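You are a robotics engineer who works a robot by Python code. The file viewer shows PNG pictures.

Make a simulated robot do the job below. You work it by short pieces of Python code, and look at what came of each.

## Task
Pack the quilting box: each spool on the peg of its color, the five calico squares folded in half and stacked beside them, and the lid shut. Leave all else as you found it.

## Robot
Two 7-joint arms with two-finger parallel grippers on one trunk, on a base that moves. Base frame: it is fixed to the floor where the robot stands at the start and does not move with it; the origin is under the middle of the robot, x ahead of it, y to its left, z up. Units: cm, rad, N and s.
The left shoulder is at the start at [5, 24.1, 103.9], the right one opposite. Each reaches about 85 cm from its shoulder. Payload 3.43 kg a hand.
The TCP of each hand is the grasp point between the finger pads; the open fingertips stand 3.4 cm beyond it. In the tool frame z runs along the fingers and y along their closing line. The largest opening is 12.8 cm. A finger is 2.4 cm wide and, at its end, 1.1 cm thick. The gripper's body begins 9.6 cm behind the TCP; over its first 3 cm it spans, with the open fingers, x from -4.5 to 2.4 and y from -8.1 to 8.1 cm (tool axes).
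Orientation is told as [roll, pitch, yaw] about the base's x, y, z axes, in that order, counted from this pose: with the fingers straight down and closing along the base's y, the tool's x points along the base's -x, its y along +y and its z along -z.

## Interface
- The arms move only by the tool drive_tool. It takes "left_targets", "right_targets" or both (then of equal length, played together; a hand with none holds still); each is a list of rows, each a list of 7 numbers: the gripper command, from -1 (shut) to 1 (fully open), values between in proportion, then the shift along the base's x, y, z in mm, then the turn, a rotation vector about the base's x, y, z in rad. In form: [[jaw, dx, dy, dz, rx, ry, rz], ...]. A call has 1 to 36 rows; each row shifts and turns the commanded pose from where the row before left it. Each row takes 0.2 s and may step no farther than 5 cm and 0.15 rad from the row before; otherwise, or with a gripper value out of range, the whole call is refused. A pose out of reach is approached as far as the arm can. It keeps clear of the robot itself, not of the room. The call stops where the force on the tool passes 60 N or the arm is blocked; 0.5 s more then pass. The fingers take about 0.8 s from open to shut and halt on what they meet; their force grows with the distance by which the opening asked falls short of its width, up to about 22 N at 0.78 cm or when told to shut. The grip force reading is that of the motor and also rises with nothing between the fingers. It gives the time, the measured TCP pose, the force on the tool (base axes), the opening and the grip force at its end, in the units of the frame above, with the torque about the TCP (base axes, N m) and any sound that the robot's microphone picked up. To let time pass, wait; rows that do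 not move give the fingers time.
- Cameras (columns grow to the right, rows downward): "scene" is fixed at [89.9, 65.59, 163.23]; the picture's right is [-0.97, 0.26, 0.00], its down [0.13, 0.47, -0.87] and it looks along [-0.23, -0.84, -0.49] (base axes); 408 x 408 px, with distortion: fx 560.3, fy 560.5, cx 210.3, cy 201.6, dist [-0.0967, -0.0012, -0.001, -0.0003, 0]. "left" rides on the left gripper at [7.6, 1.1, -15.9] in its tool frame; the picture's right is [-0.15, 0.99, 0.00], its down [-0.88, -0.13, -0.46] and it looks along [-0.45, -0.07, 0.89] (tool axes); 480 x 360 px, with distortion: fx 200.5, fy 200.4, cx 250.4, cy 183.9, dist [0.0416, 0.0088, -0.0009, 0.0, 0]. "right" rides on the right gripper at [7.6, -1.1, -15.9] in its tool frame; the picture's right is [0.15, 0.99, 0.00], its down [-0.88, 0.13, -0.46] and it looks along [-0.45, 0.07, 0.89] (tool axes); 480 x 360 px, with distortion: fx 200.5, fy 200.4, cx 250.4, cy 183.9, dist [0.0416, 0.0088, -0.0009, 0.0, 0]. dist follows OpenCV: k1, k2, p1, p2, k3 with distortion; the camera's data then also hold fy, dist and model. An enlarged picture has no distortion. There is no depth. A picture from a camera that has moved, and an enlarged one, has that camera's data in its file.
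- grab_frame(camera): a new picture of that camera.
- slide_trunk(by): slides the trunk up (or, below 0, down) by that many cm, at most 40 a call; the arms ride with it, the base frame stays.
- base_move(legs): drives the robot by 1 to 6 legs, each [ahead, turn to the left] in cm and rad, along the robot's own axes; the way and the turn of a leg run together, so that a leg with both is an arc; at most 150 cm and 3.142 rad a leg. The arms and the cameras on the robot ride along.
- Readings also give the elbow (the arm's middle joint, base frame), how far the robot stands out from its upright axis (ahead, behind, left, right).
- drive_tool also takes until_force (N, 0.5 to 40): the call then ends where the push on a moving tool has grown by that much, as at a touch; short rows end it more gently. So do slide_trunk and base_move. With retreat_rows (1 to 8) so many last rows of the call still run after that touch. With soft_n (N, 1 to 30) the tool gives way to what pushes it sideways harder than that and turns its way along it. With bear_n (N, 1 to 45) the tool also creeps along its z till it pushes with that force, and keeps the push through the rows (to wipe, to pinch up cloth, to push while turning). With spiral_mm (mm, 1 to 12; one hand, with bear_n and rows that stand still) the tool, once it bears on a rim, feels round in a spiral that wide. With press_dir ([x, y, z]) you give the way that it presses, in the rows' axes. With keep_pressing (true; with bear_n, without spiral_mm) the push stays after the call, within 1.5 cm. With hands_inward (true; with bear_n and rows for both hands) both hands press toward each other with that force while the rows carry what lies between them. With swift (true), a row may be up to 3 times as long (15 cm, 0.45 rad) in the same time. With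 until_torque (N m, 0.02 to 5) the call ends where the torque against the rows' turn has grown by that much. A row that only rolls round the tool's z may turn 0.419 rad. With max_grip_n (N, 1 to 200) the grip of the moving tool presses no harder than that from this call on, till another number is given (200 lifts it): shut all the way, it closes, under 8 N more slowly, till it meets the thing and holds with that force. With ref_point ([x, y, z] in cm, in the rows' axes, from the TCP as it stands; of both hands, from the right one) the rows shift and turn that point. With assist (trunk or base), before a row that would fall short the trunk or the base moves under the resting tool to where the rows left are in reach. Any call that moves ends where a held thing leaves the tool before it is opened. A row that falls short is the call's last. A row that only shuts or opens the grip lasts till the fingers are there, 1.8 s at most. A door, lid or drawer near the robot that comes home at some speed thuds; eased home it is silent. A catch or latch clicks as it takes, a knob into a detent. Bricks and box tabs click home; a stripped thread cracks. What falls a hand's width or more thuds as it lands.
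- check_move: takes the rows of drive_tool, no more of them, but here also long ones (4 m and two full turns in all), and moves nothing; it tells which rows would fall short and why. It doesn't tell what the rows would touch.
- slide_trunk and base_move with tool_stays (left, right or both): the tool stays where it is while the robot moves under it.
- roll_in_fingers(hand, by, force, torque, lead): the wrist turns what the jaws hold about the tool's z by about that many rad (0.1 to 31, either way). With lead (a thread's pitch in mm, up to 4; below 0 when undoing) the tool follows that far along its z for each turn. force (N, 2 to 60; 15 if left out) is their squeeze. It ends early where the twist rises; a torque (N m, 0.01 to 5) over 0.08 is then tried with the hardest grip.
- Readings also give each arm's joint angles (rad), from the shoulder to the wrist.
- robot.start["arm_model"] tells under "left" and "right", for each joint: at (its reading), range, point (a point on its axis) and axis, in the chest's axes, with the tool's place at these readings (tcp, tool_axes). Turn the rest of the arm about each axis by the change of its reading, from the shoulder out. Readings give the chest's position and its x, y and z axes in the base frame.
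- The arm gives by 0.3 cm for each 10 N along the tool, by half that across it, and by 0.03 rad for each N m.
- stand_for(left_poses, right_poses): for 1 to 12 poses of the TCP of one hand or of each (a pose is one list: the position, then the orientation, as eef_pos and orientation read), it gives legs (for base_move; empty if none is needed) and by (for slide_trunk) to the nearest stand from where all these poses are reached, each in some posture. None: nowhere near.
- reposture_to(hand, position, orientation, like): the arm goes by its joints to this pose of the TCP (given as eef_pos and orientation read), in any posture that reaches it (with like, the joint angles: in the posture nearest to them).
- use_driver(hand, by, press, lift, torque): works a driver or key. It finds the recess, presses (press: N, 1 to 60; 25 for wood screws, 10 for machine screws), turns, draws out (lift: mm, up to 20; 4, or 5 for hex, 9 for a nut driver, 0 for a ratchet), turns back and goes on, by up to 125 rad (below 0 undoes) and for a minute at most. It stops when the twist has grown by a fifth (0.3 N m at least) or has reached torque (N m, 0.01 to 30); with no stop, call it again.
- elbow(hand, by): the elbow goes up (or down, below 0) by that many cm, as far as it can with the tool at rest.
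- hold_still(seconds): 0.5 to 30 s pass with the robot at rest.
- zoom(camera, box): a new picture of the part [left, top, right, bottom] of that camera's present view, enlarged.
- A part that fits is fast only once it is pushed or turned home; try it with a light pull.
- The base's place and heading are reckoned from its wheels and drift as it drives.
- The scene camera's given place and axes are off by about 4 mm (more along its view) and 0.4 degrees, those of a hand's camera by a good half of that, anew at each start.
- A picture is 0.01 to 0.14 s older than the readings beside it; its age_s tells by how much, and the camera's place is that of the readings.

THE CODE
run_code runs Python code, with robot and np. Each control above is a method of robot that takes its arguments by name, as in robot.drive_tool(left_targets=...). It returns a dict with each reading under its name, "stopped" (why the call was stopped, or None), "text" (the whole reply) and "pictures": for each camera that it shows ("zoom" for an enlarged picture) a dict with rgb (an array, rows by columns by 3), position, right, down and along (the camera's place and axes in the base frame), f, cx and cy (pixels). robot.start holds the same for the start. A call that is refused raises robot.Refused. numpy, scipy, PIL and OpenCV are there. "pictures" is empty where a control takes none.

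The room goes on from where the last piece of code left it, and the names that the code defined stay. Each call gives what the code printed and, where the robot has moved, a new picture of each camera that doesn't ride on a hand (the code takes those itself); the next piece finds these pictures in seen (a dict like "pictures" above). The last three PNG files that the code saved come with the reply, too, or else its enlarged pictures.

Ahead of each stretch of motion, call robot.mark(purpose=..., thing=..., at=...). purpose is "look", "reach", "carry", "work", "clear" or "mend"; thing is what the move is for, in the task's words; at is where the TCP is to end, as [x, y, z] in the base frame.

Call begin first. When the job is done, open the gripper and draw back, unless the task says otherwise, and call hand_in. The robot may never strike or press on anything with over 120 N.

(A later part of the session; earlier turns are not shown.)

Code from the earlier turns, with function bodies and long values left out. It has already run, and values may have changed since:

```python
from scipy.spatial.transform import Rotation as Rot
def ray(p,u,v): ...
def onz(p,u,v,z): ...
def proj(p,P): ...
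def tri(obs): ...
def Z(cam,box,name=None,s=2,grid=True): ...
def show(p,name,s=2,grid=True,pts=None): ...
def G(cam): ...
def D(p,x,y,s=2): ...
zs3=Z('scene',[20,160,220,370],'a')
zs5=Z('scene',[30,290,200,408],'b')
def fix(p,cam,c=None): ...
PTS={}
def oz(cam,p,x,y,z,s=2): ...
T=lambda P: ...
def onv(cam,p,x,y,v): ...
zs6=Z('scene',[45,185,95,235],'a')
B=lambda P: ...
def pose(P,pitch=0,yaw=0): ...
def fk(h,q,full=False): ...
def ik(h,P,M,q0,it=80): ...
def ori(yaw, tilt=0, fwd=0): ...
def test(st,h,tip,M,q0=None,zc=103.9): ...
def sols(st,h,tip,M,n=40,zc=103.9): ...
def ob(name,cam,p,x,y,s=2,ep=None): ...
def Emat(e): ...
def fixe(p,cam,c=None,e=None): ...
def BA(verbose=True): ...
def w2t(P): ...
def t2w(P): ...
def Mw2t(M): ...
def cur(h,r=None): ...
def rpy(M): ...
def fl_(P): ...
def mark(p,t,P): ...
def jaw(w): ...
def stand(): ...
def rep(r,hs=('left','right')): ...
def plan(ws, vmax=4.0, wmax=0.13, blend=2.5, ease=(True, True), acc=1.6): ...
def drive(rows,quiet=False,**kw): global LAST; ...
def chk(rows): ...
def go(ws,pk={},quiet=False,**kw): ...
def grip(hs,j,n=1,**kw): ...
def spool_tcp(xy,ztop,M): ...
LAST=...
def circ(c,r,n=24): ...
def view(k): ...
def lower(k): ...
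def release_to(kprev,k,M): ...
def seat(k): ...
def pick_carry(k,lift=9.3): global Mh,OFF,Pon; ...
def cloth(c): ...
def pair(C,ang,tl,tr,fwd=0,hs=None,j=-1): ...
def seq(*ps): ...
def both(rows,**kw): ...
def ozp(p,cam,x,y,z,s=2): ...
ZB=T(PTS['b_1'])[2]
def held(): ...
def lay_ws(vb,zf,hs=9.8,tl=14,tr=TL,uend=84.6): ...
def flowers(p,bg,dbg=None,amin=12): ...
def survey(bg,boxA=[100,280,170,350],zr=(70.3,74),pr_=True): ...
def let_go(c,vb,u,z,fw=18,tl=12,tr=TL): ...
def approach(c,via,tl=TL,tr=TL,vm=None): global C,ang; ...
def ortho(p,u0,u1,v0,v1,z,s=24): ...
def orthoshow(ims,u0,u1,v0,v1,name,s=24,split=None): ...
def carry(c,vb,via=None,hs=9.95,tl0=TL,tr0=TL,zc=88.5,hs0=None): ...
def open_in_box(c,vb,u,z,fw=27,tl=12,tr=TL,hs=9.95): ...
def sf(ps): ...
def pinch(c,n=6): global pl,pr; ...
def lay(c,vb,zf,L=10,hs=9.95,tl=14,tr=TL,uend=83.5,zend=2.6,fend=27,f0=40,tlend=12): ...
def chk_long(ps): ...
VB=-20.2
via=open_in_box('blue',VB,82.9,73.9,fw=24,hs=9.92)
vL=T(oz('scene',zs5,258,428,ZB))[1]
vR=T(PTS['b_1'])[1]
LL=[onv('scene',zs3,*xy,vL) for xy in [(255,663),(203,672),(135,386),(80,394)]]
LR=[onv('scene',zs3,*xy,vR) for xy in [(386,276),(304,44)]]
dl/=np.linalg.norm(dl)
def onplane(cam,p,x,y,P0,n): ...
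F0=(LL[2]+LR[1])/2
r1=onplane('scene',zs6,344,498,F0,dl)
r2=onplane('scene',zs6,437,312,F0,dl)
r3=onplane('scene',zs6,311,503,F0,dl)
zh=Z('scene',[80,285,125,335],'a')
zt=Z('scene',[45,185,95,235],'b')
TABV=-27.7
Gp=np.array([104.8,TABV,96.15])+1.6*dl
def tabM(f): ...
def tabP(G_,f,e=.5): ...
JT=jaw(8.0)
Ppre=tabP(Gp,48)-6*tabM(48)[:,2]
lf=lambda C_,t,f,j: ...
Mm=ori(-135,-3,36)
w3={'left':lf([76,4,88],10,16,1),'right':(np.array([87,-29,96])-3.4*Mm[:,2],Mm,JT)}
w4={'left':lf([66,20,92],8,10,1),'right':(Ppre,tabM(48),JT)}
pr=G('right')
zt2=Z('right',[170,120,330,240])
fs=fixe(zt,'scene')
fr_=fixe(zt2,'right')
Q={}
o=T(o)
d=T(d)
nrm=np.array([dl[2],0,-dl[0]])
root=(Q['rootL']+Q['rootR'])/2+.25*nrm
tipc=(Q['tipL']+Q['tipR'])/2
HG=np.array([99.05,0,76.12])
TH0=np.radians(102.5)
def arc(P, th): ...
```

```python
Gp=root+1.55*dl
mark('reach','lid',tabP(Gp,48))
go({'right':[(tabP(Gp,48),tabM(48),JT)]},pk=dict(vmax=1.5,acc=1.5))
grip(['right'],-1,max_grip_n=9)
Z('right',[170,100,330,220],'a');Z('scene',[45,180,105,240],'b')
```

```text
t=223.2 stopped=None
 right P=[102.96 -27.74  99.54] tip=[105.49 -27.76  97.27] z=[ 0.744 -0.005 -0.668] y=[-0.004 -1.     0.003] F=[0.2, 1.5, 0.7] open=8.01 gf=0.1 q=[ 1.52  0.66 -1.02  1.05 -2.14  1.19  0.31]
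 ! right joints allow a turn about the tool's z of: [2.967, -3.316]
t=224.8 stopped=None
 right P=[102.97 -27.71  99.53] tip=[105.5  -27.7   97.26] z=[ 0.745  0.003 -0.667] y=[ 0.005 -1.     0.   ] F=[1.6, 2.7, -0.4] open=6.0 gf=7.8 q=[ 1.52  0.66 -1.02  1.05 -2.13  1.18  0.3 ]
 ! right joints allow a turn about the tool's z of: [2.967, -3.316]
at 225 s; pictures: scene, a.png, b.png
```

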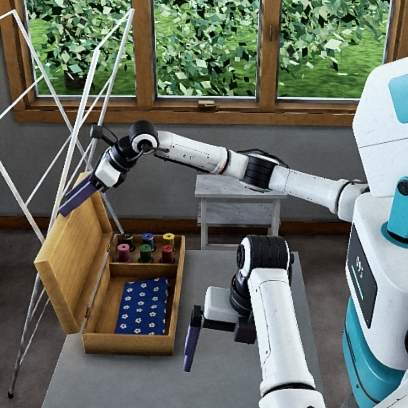

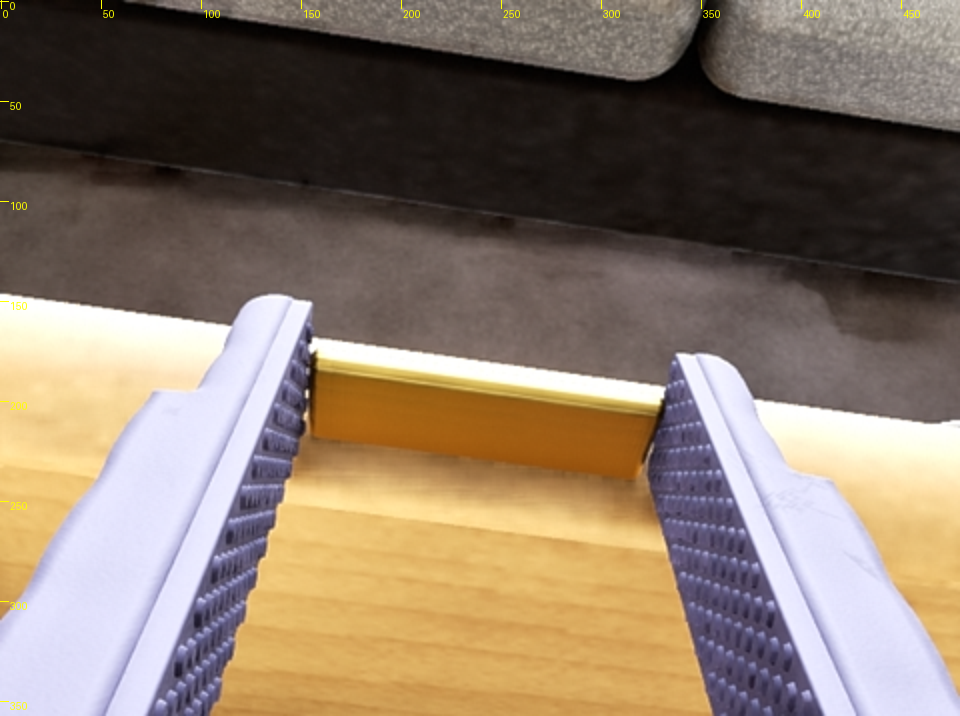

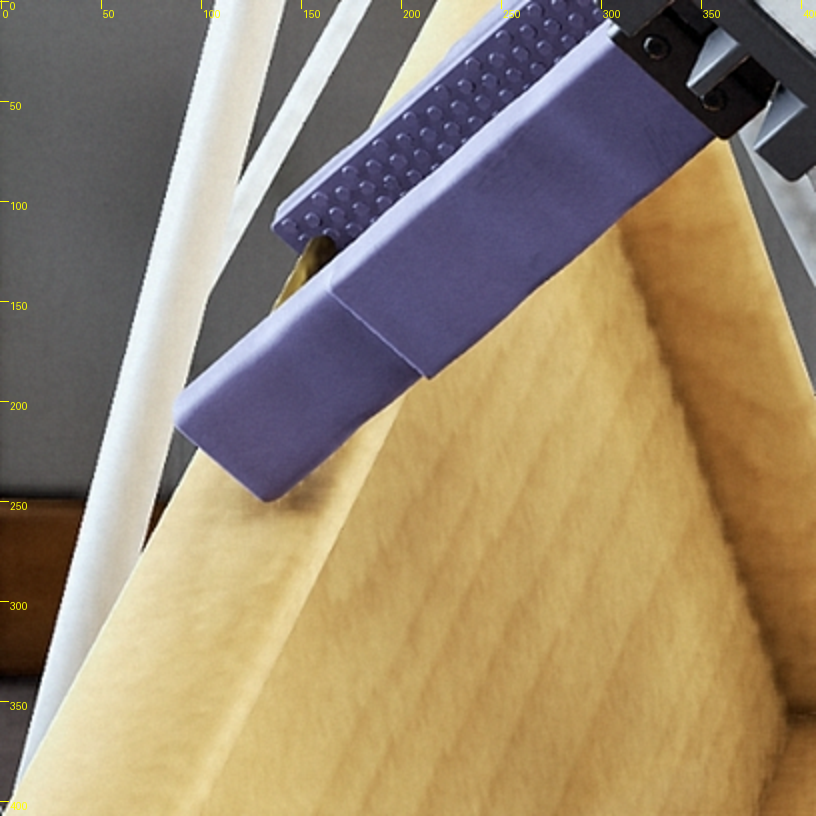

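```python
Pc,Mc=cur('right');Gv=root+1.35*dl;Gv[1]=Pc[1]
off=Mc.T@(Pc-Gv)
def lidpose(deg):
    s=(102.5-deg)/102.5;M=Rot.from_euler('y',-np.radians(12*s)).as_matrix()@Mc
    g=arc(Gv,np.radians(deg));rad=(g-HG)*[1,0,1];g=g-.1*min(1,2*s)*rad/np.linalg.norm(rad)
    return (g+M@off,M,-1)
mark('work','lid',lidpose(0)[0])
rows,_=plan({'right':[lidpose(a) for a in np.linspace(102.5,0,26)[1:]]},vmax=2.2,blend=.2,acc=2);print(chk(rows))
go({'right':[lidpose(a) for a in np.linspace(102.5,50,16)[1:]]},pk=dict(vmax=2.0,blend=.2,acc=2.5),max_grip_n=12)
Z('right',[170,100,330,220],'a');Z('scene',[60,160,220,360],'b')
```

```text
every row is in reach
t=227.8 stopped=None
 right P=[ 83.47 -27.71  95.69] tip=[ 86.22 -27.7   93.7 ] z=[ 0.81   0.    -0.587] y=[ 0.001 -1.     0.001] F=[2.5, 4.2, 0.4] open=6.0 gf=10.7 q=[ 1.22  1.32 -0.98  2.1  -2.18  1.14  0.83]
 ! right joints allow a turn about the tool's z of: [3.142, -3.84]
at 228 s; pictures: scene, a.png, b.png
```

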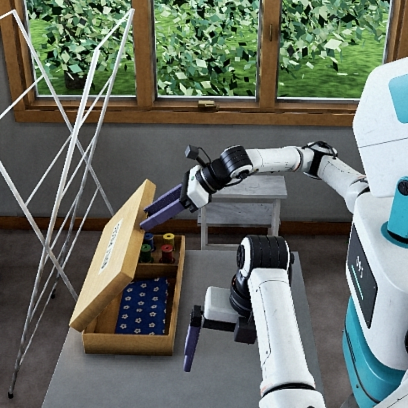

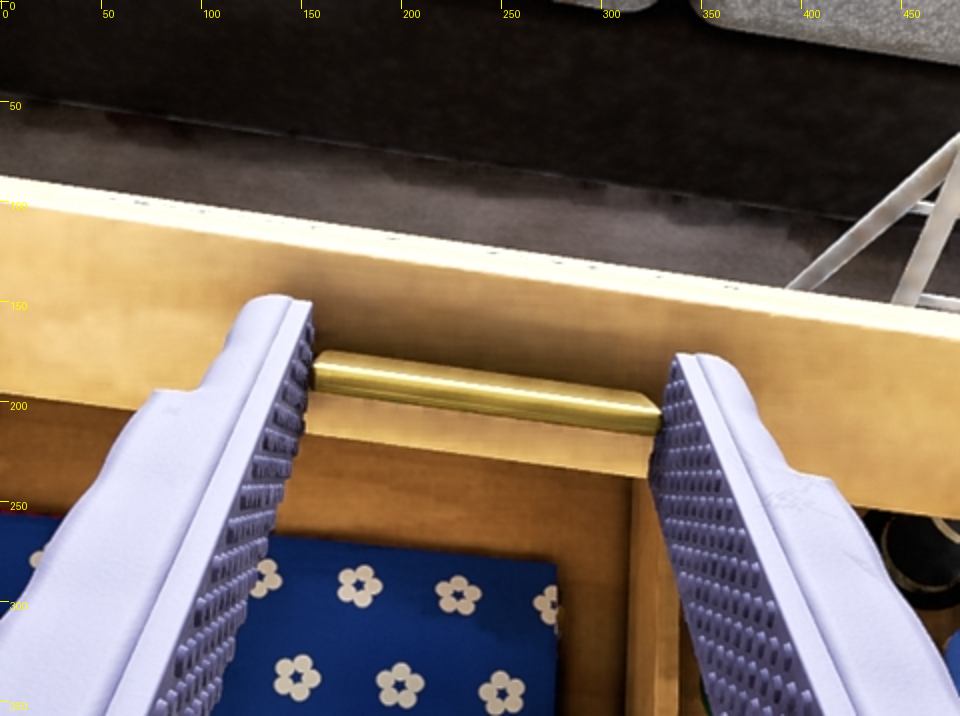

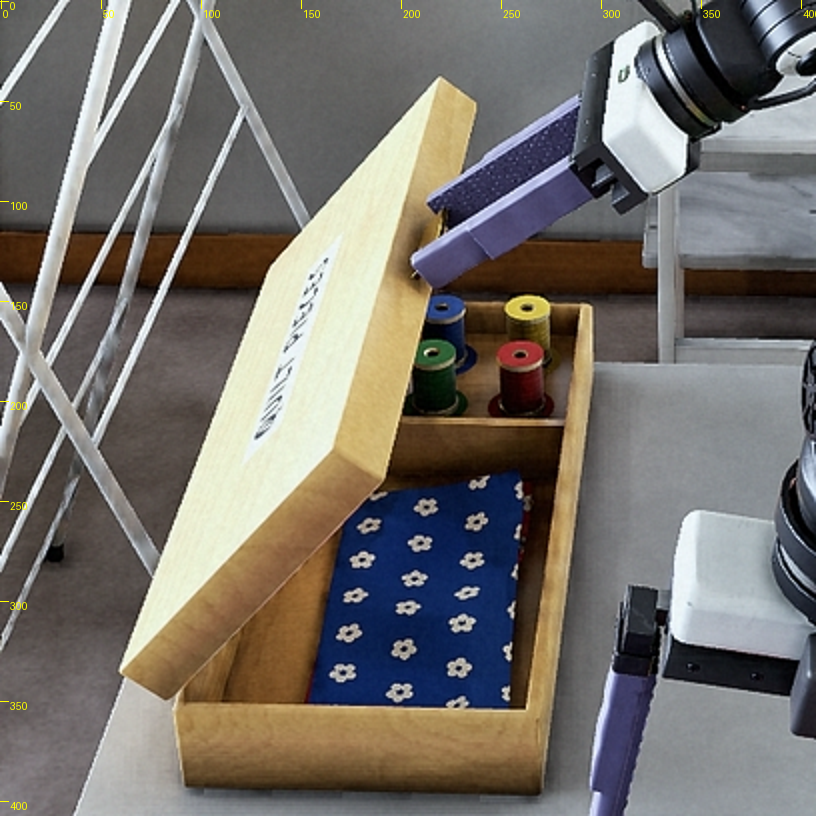

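```python
angs=list(np.linspace(50,8,13)[1:])+[5,2.5,-0.2]
go({'right':[lidpose(a) for a in angs]},pk=dict(vmax=[2.0]*11+[1.5,1.0,.6,.4],blend=.2,acc=2))
Z('right',[150,90,350,240],'a');Z('scene',[65,215,205,365],'b')
```

```text
t=232.6 stopped=None
 right P=[ 74.45 -27.71  78.88] tip=[ 77.39 -27.69  77.17] z=[ 0.864  0.006 -0.503] y=[ 0.007 -1.    -0.   ] F=[1.0, 5.8, -0.4] open=6.0 gf=10.6 q=[-0.31  0.62  0.22  2.35 -2.73  1.    0.33]
 ! right joints allow a turn about the tool's z of: [1.571, -3.84]
at 233 s; pictures: scene, a.png, b.png
```

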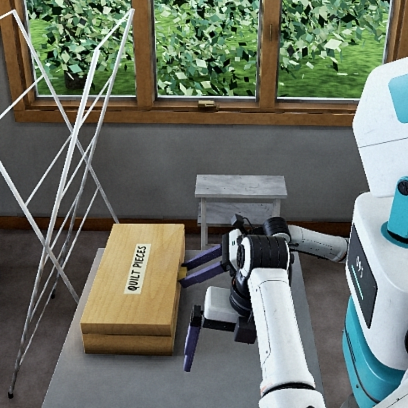

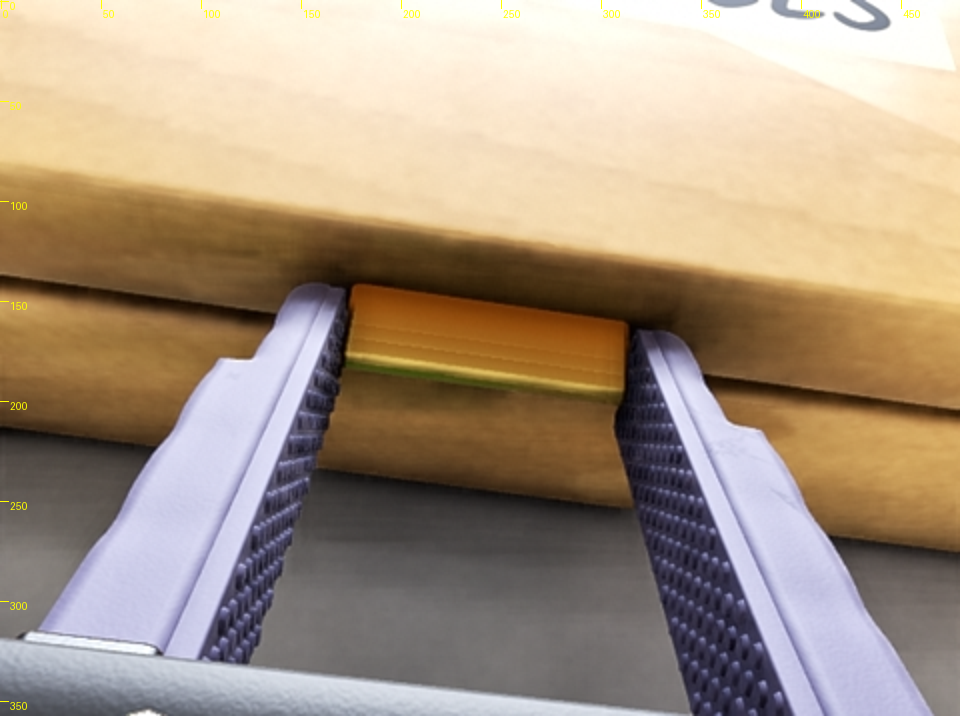

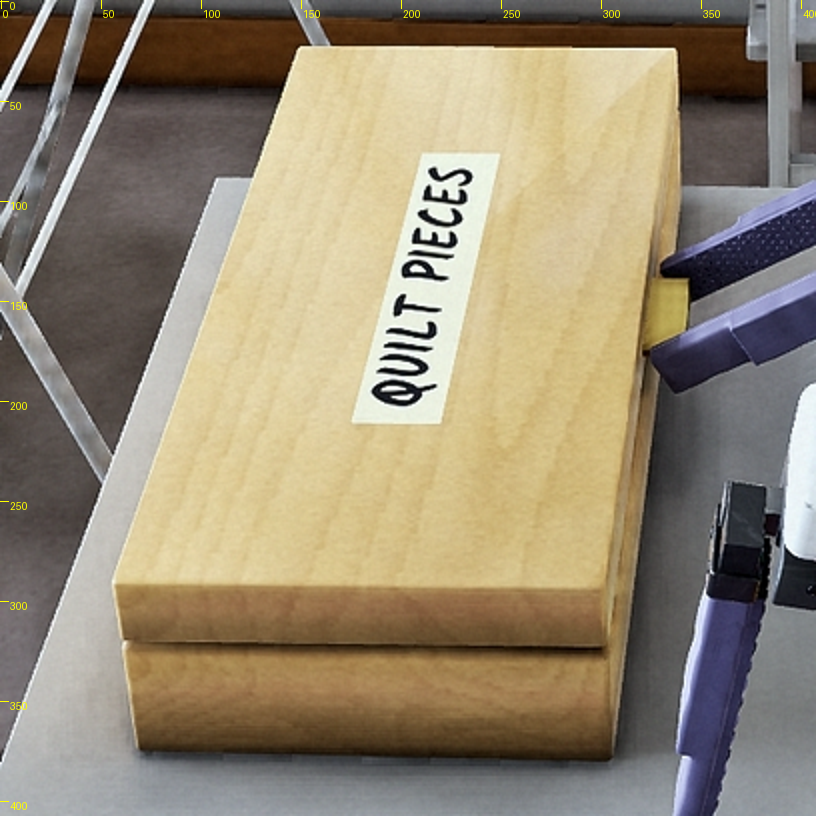

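```python
print('elbow',t2w(LAST['right_elbow']))
drive({'right':[[-1,0,0,-1.5,0,0,0],[-1,0,0,-1.2,0,0,0],[-1,0,0,-.8,0,0,0]]},until_force=6)
Z('scene',[75,310,195,365],'a')
P0,M0=cur('right')
Pend=P0+[-5,0,13];Mend=ori(-180,0,35)
mark('clear','lid',Pend)
grip(['right'],jaw(9),quiet=True)
go({'right':[(P0+[-3,0,2.5],M0,1),(Pend,Mend,1)]},pk=dict(vmax=[1.8,3],blend=1.5,acc=1.6))
print('elbow',t2w(LAST['right_elbow']))
Z('scene',[65,215,205,365],'b');show(G('right'),'c')
```

```text
elbow [ 27.092 -35.092  79.5  ]
t=233.5 stopped=None
 right P=[ 74.46 -27.72  78.55] tip=[ 77.39 -27.7   76.84] z=[ 0.864  0.006 -0.503] y=[ 0.007 -1.    -0.   ] F=[-0.8, 6.7, 1.5] open=6.0 gf=11.1 q=[-0.31  0.61  0.22  2.34 -2.73  0.99  0.33]
 ! right joints allow a turn about the tool's z of: [1.571, -3.84]
t=237.1 stopped=None
 right P=[ 69.58 -27.83  91.47] tip=[ 71.55 -27.83  88.7 ] z=[ 0.579  0.001 -0.815] y=[-0.001 -1.    -0.002] F=[0.6, 1.0, -0.8] open=12.78 gf=0.1 q=[ 0.33  1.19  0.13  2.38 -1.96  1.71  0.7 ]
 ! right joints allow a turn about the tool's z of: [2.443, -3.665]
elbow [ 38.39  -45.711  94.   ]
at 237 s; pictures: scene, a.png, b.png, c.png
```

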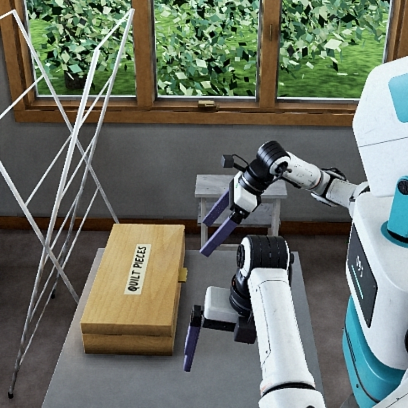

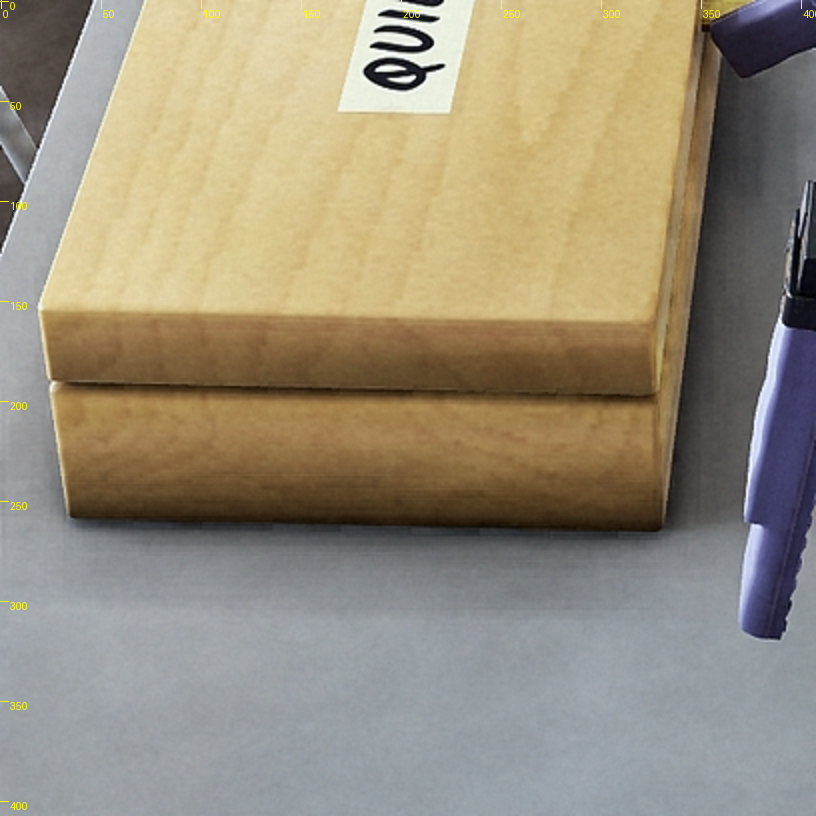

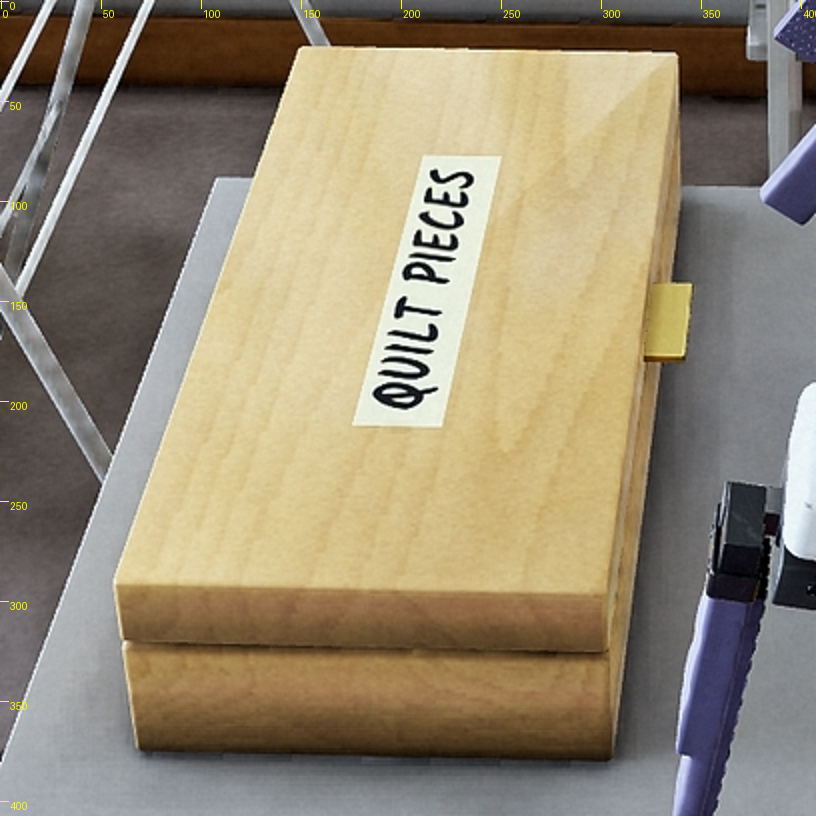

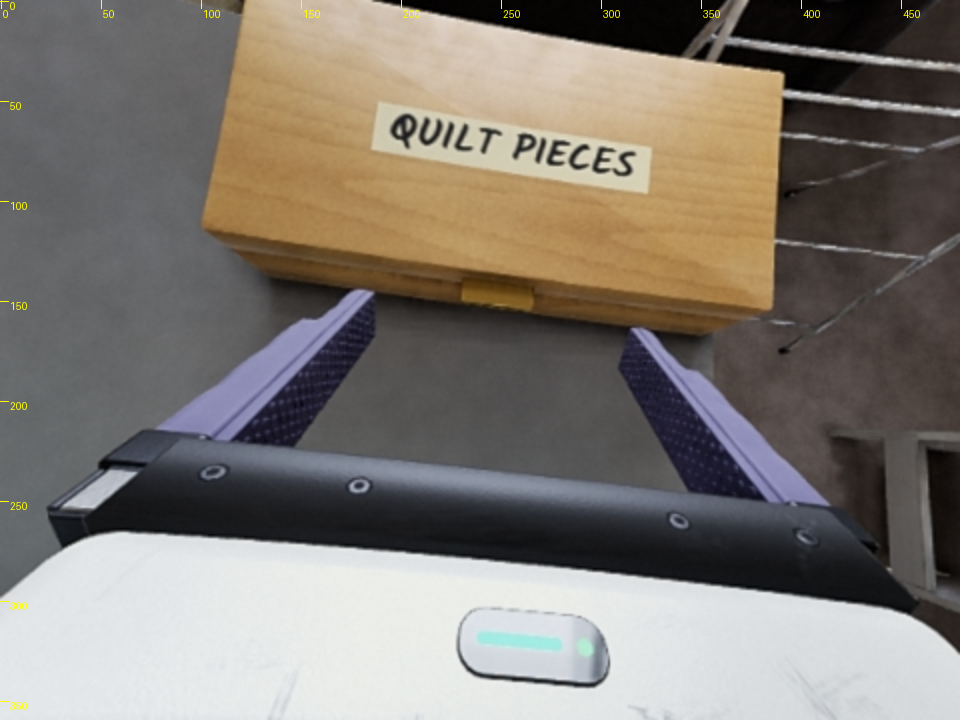

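Request:
hand_in()

```text
Handed in.
```

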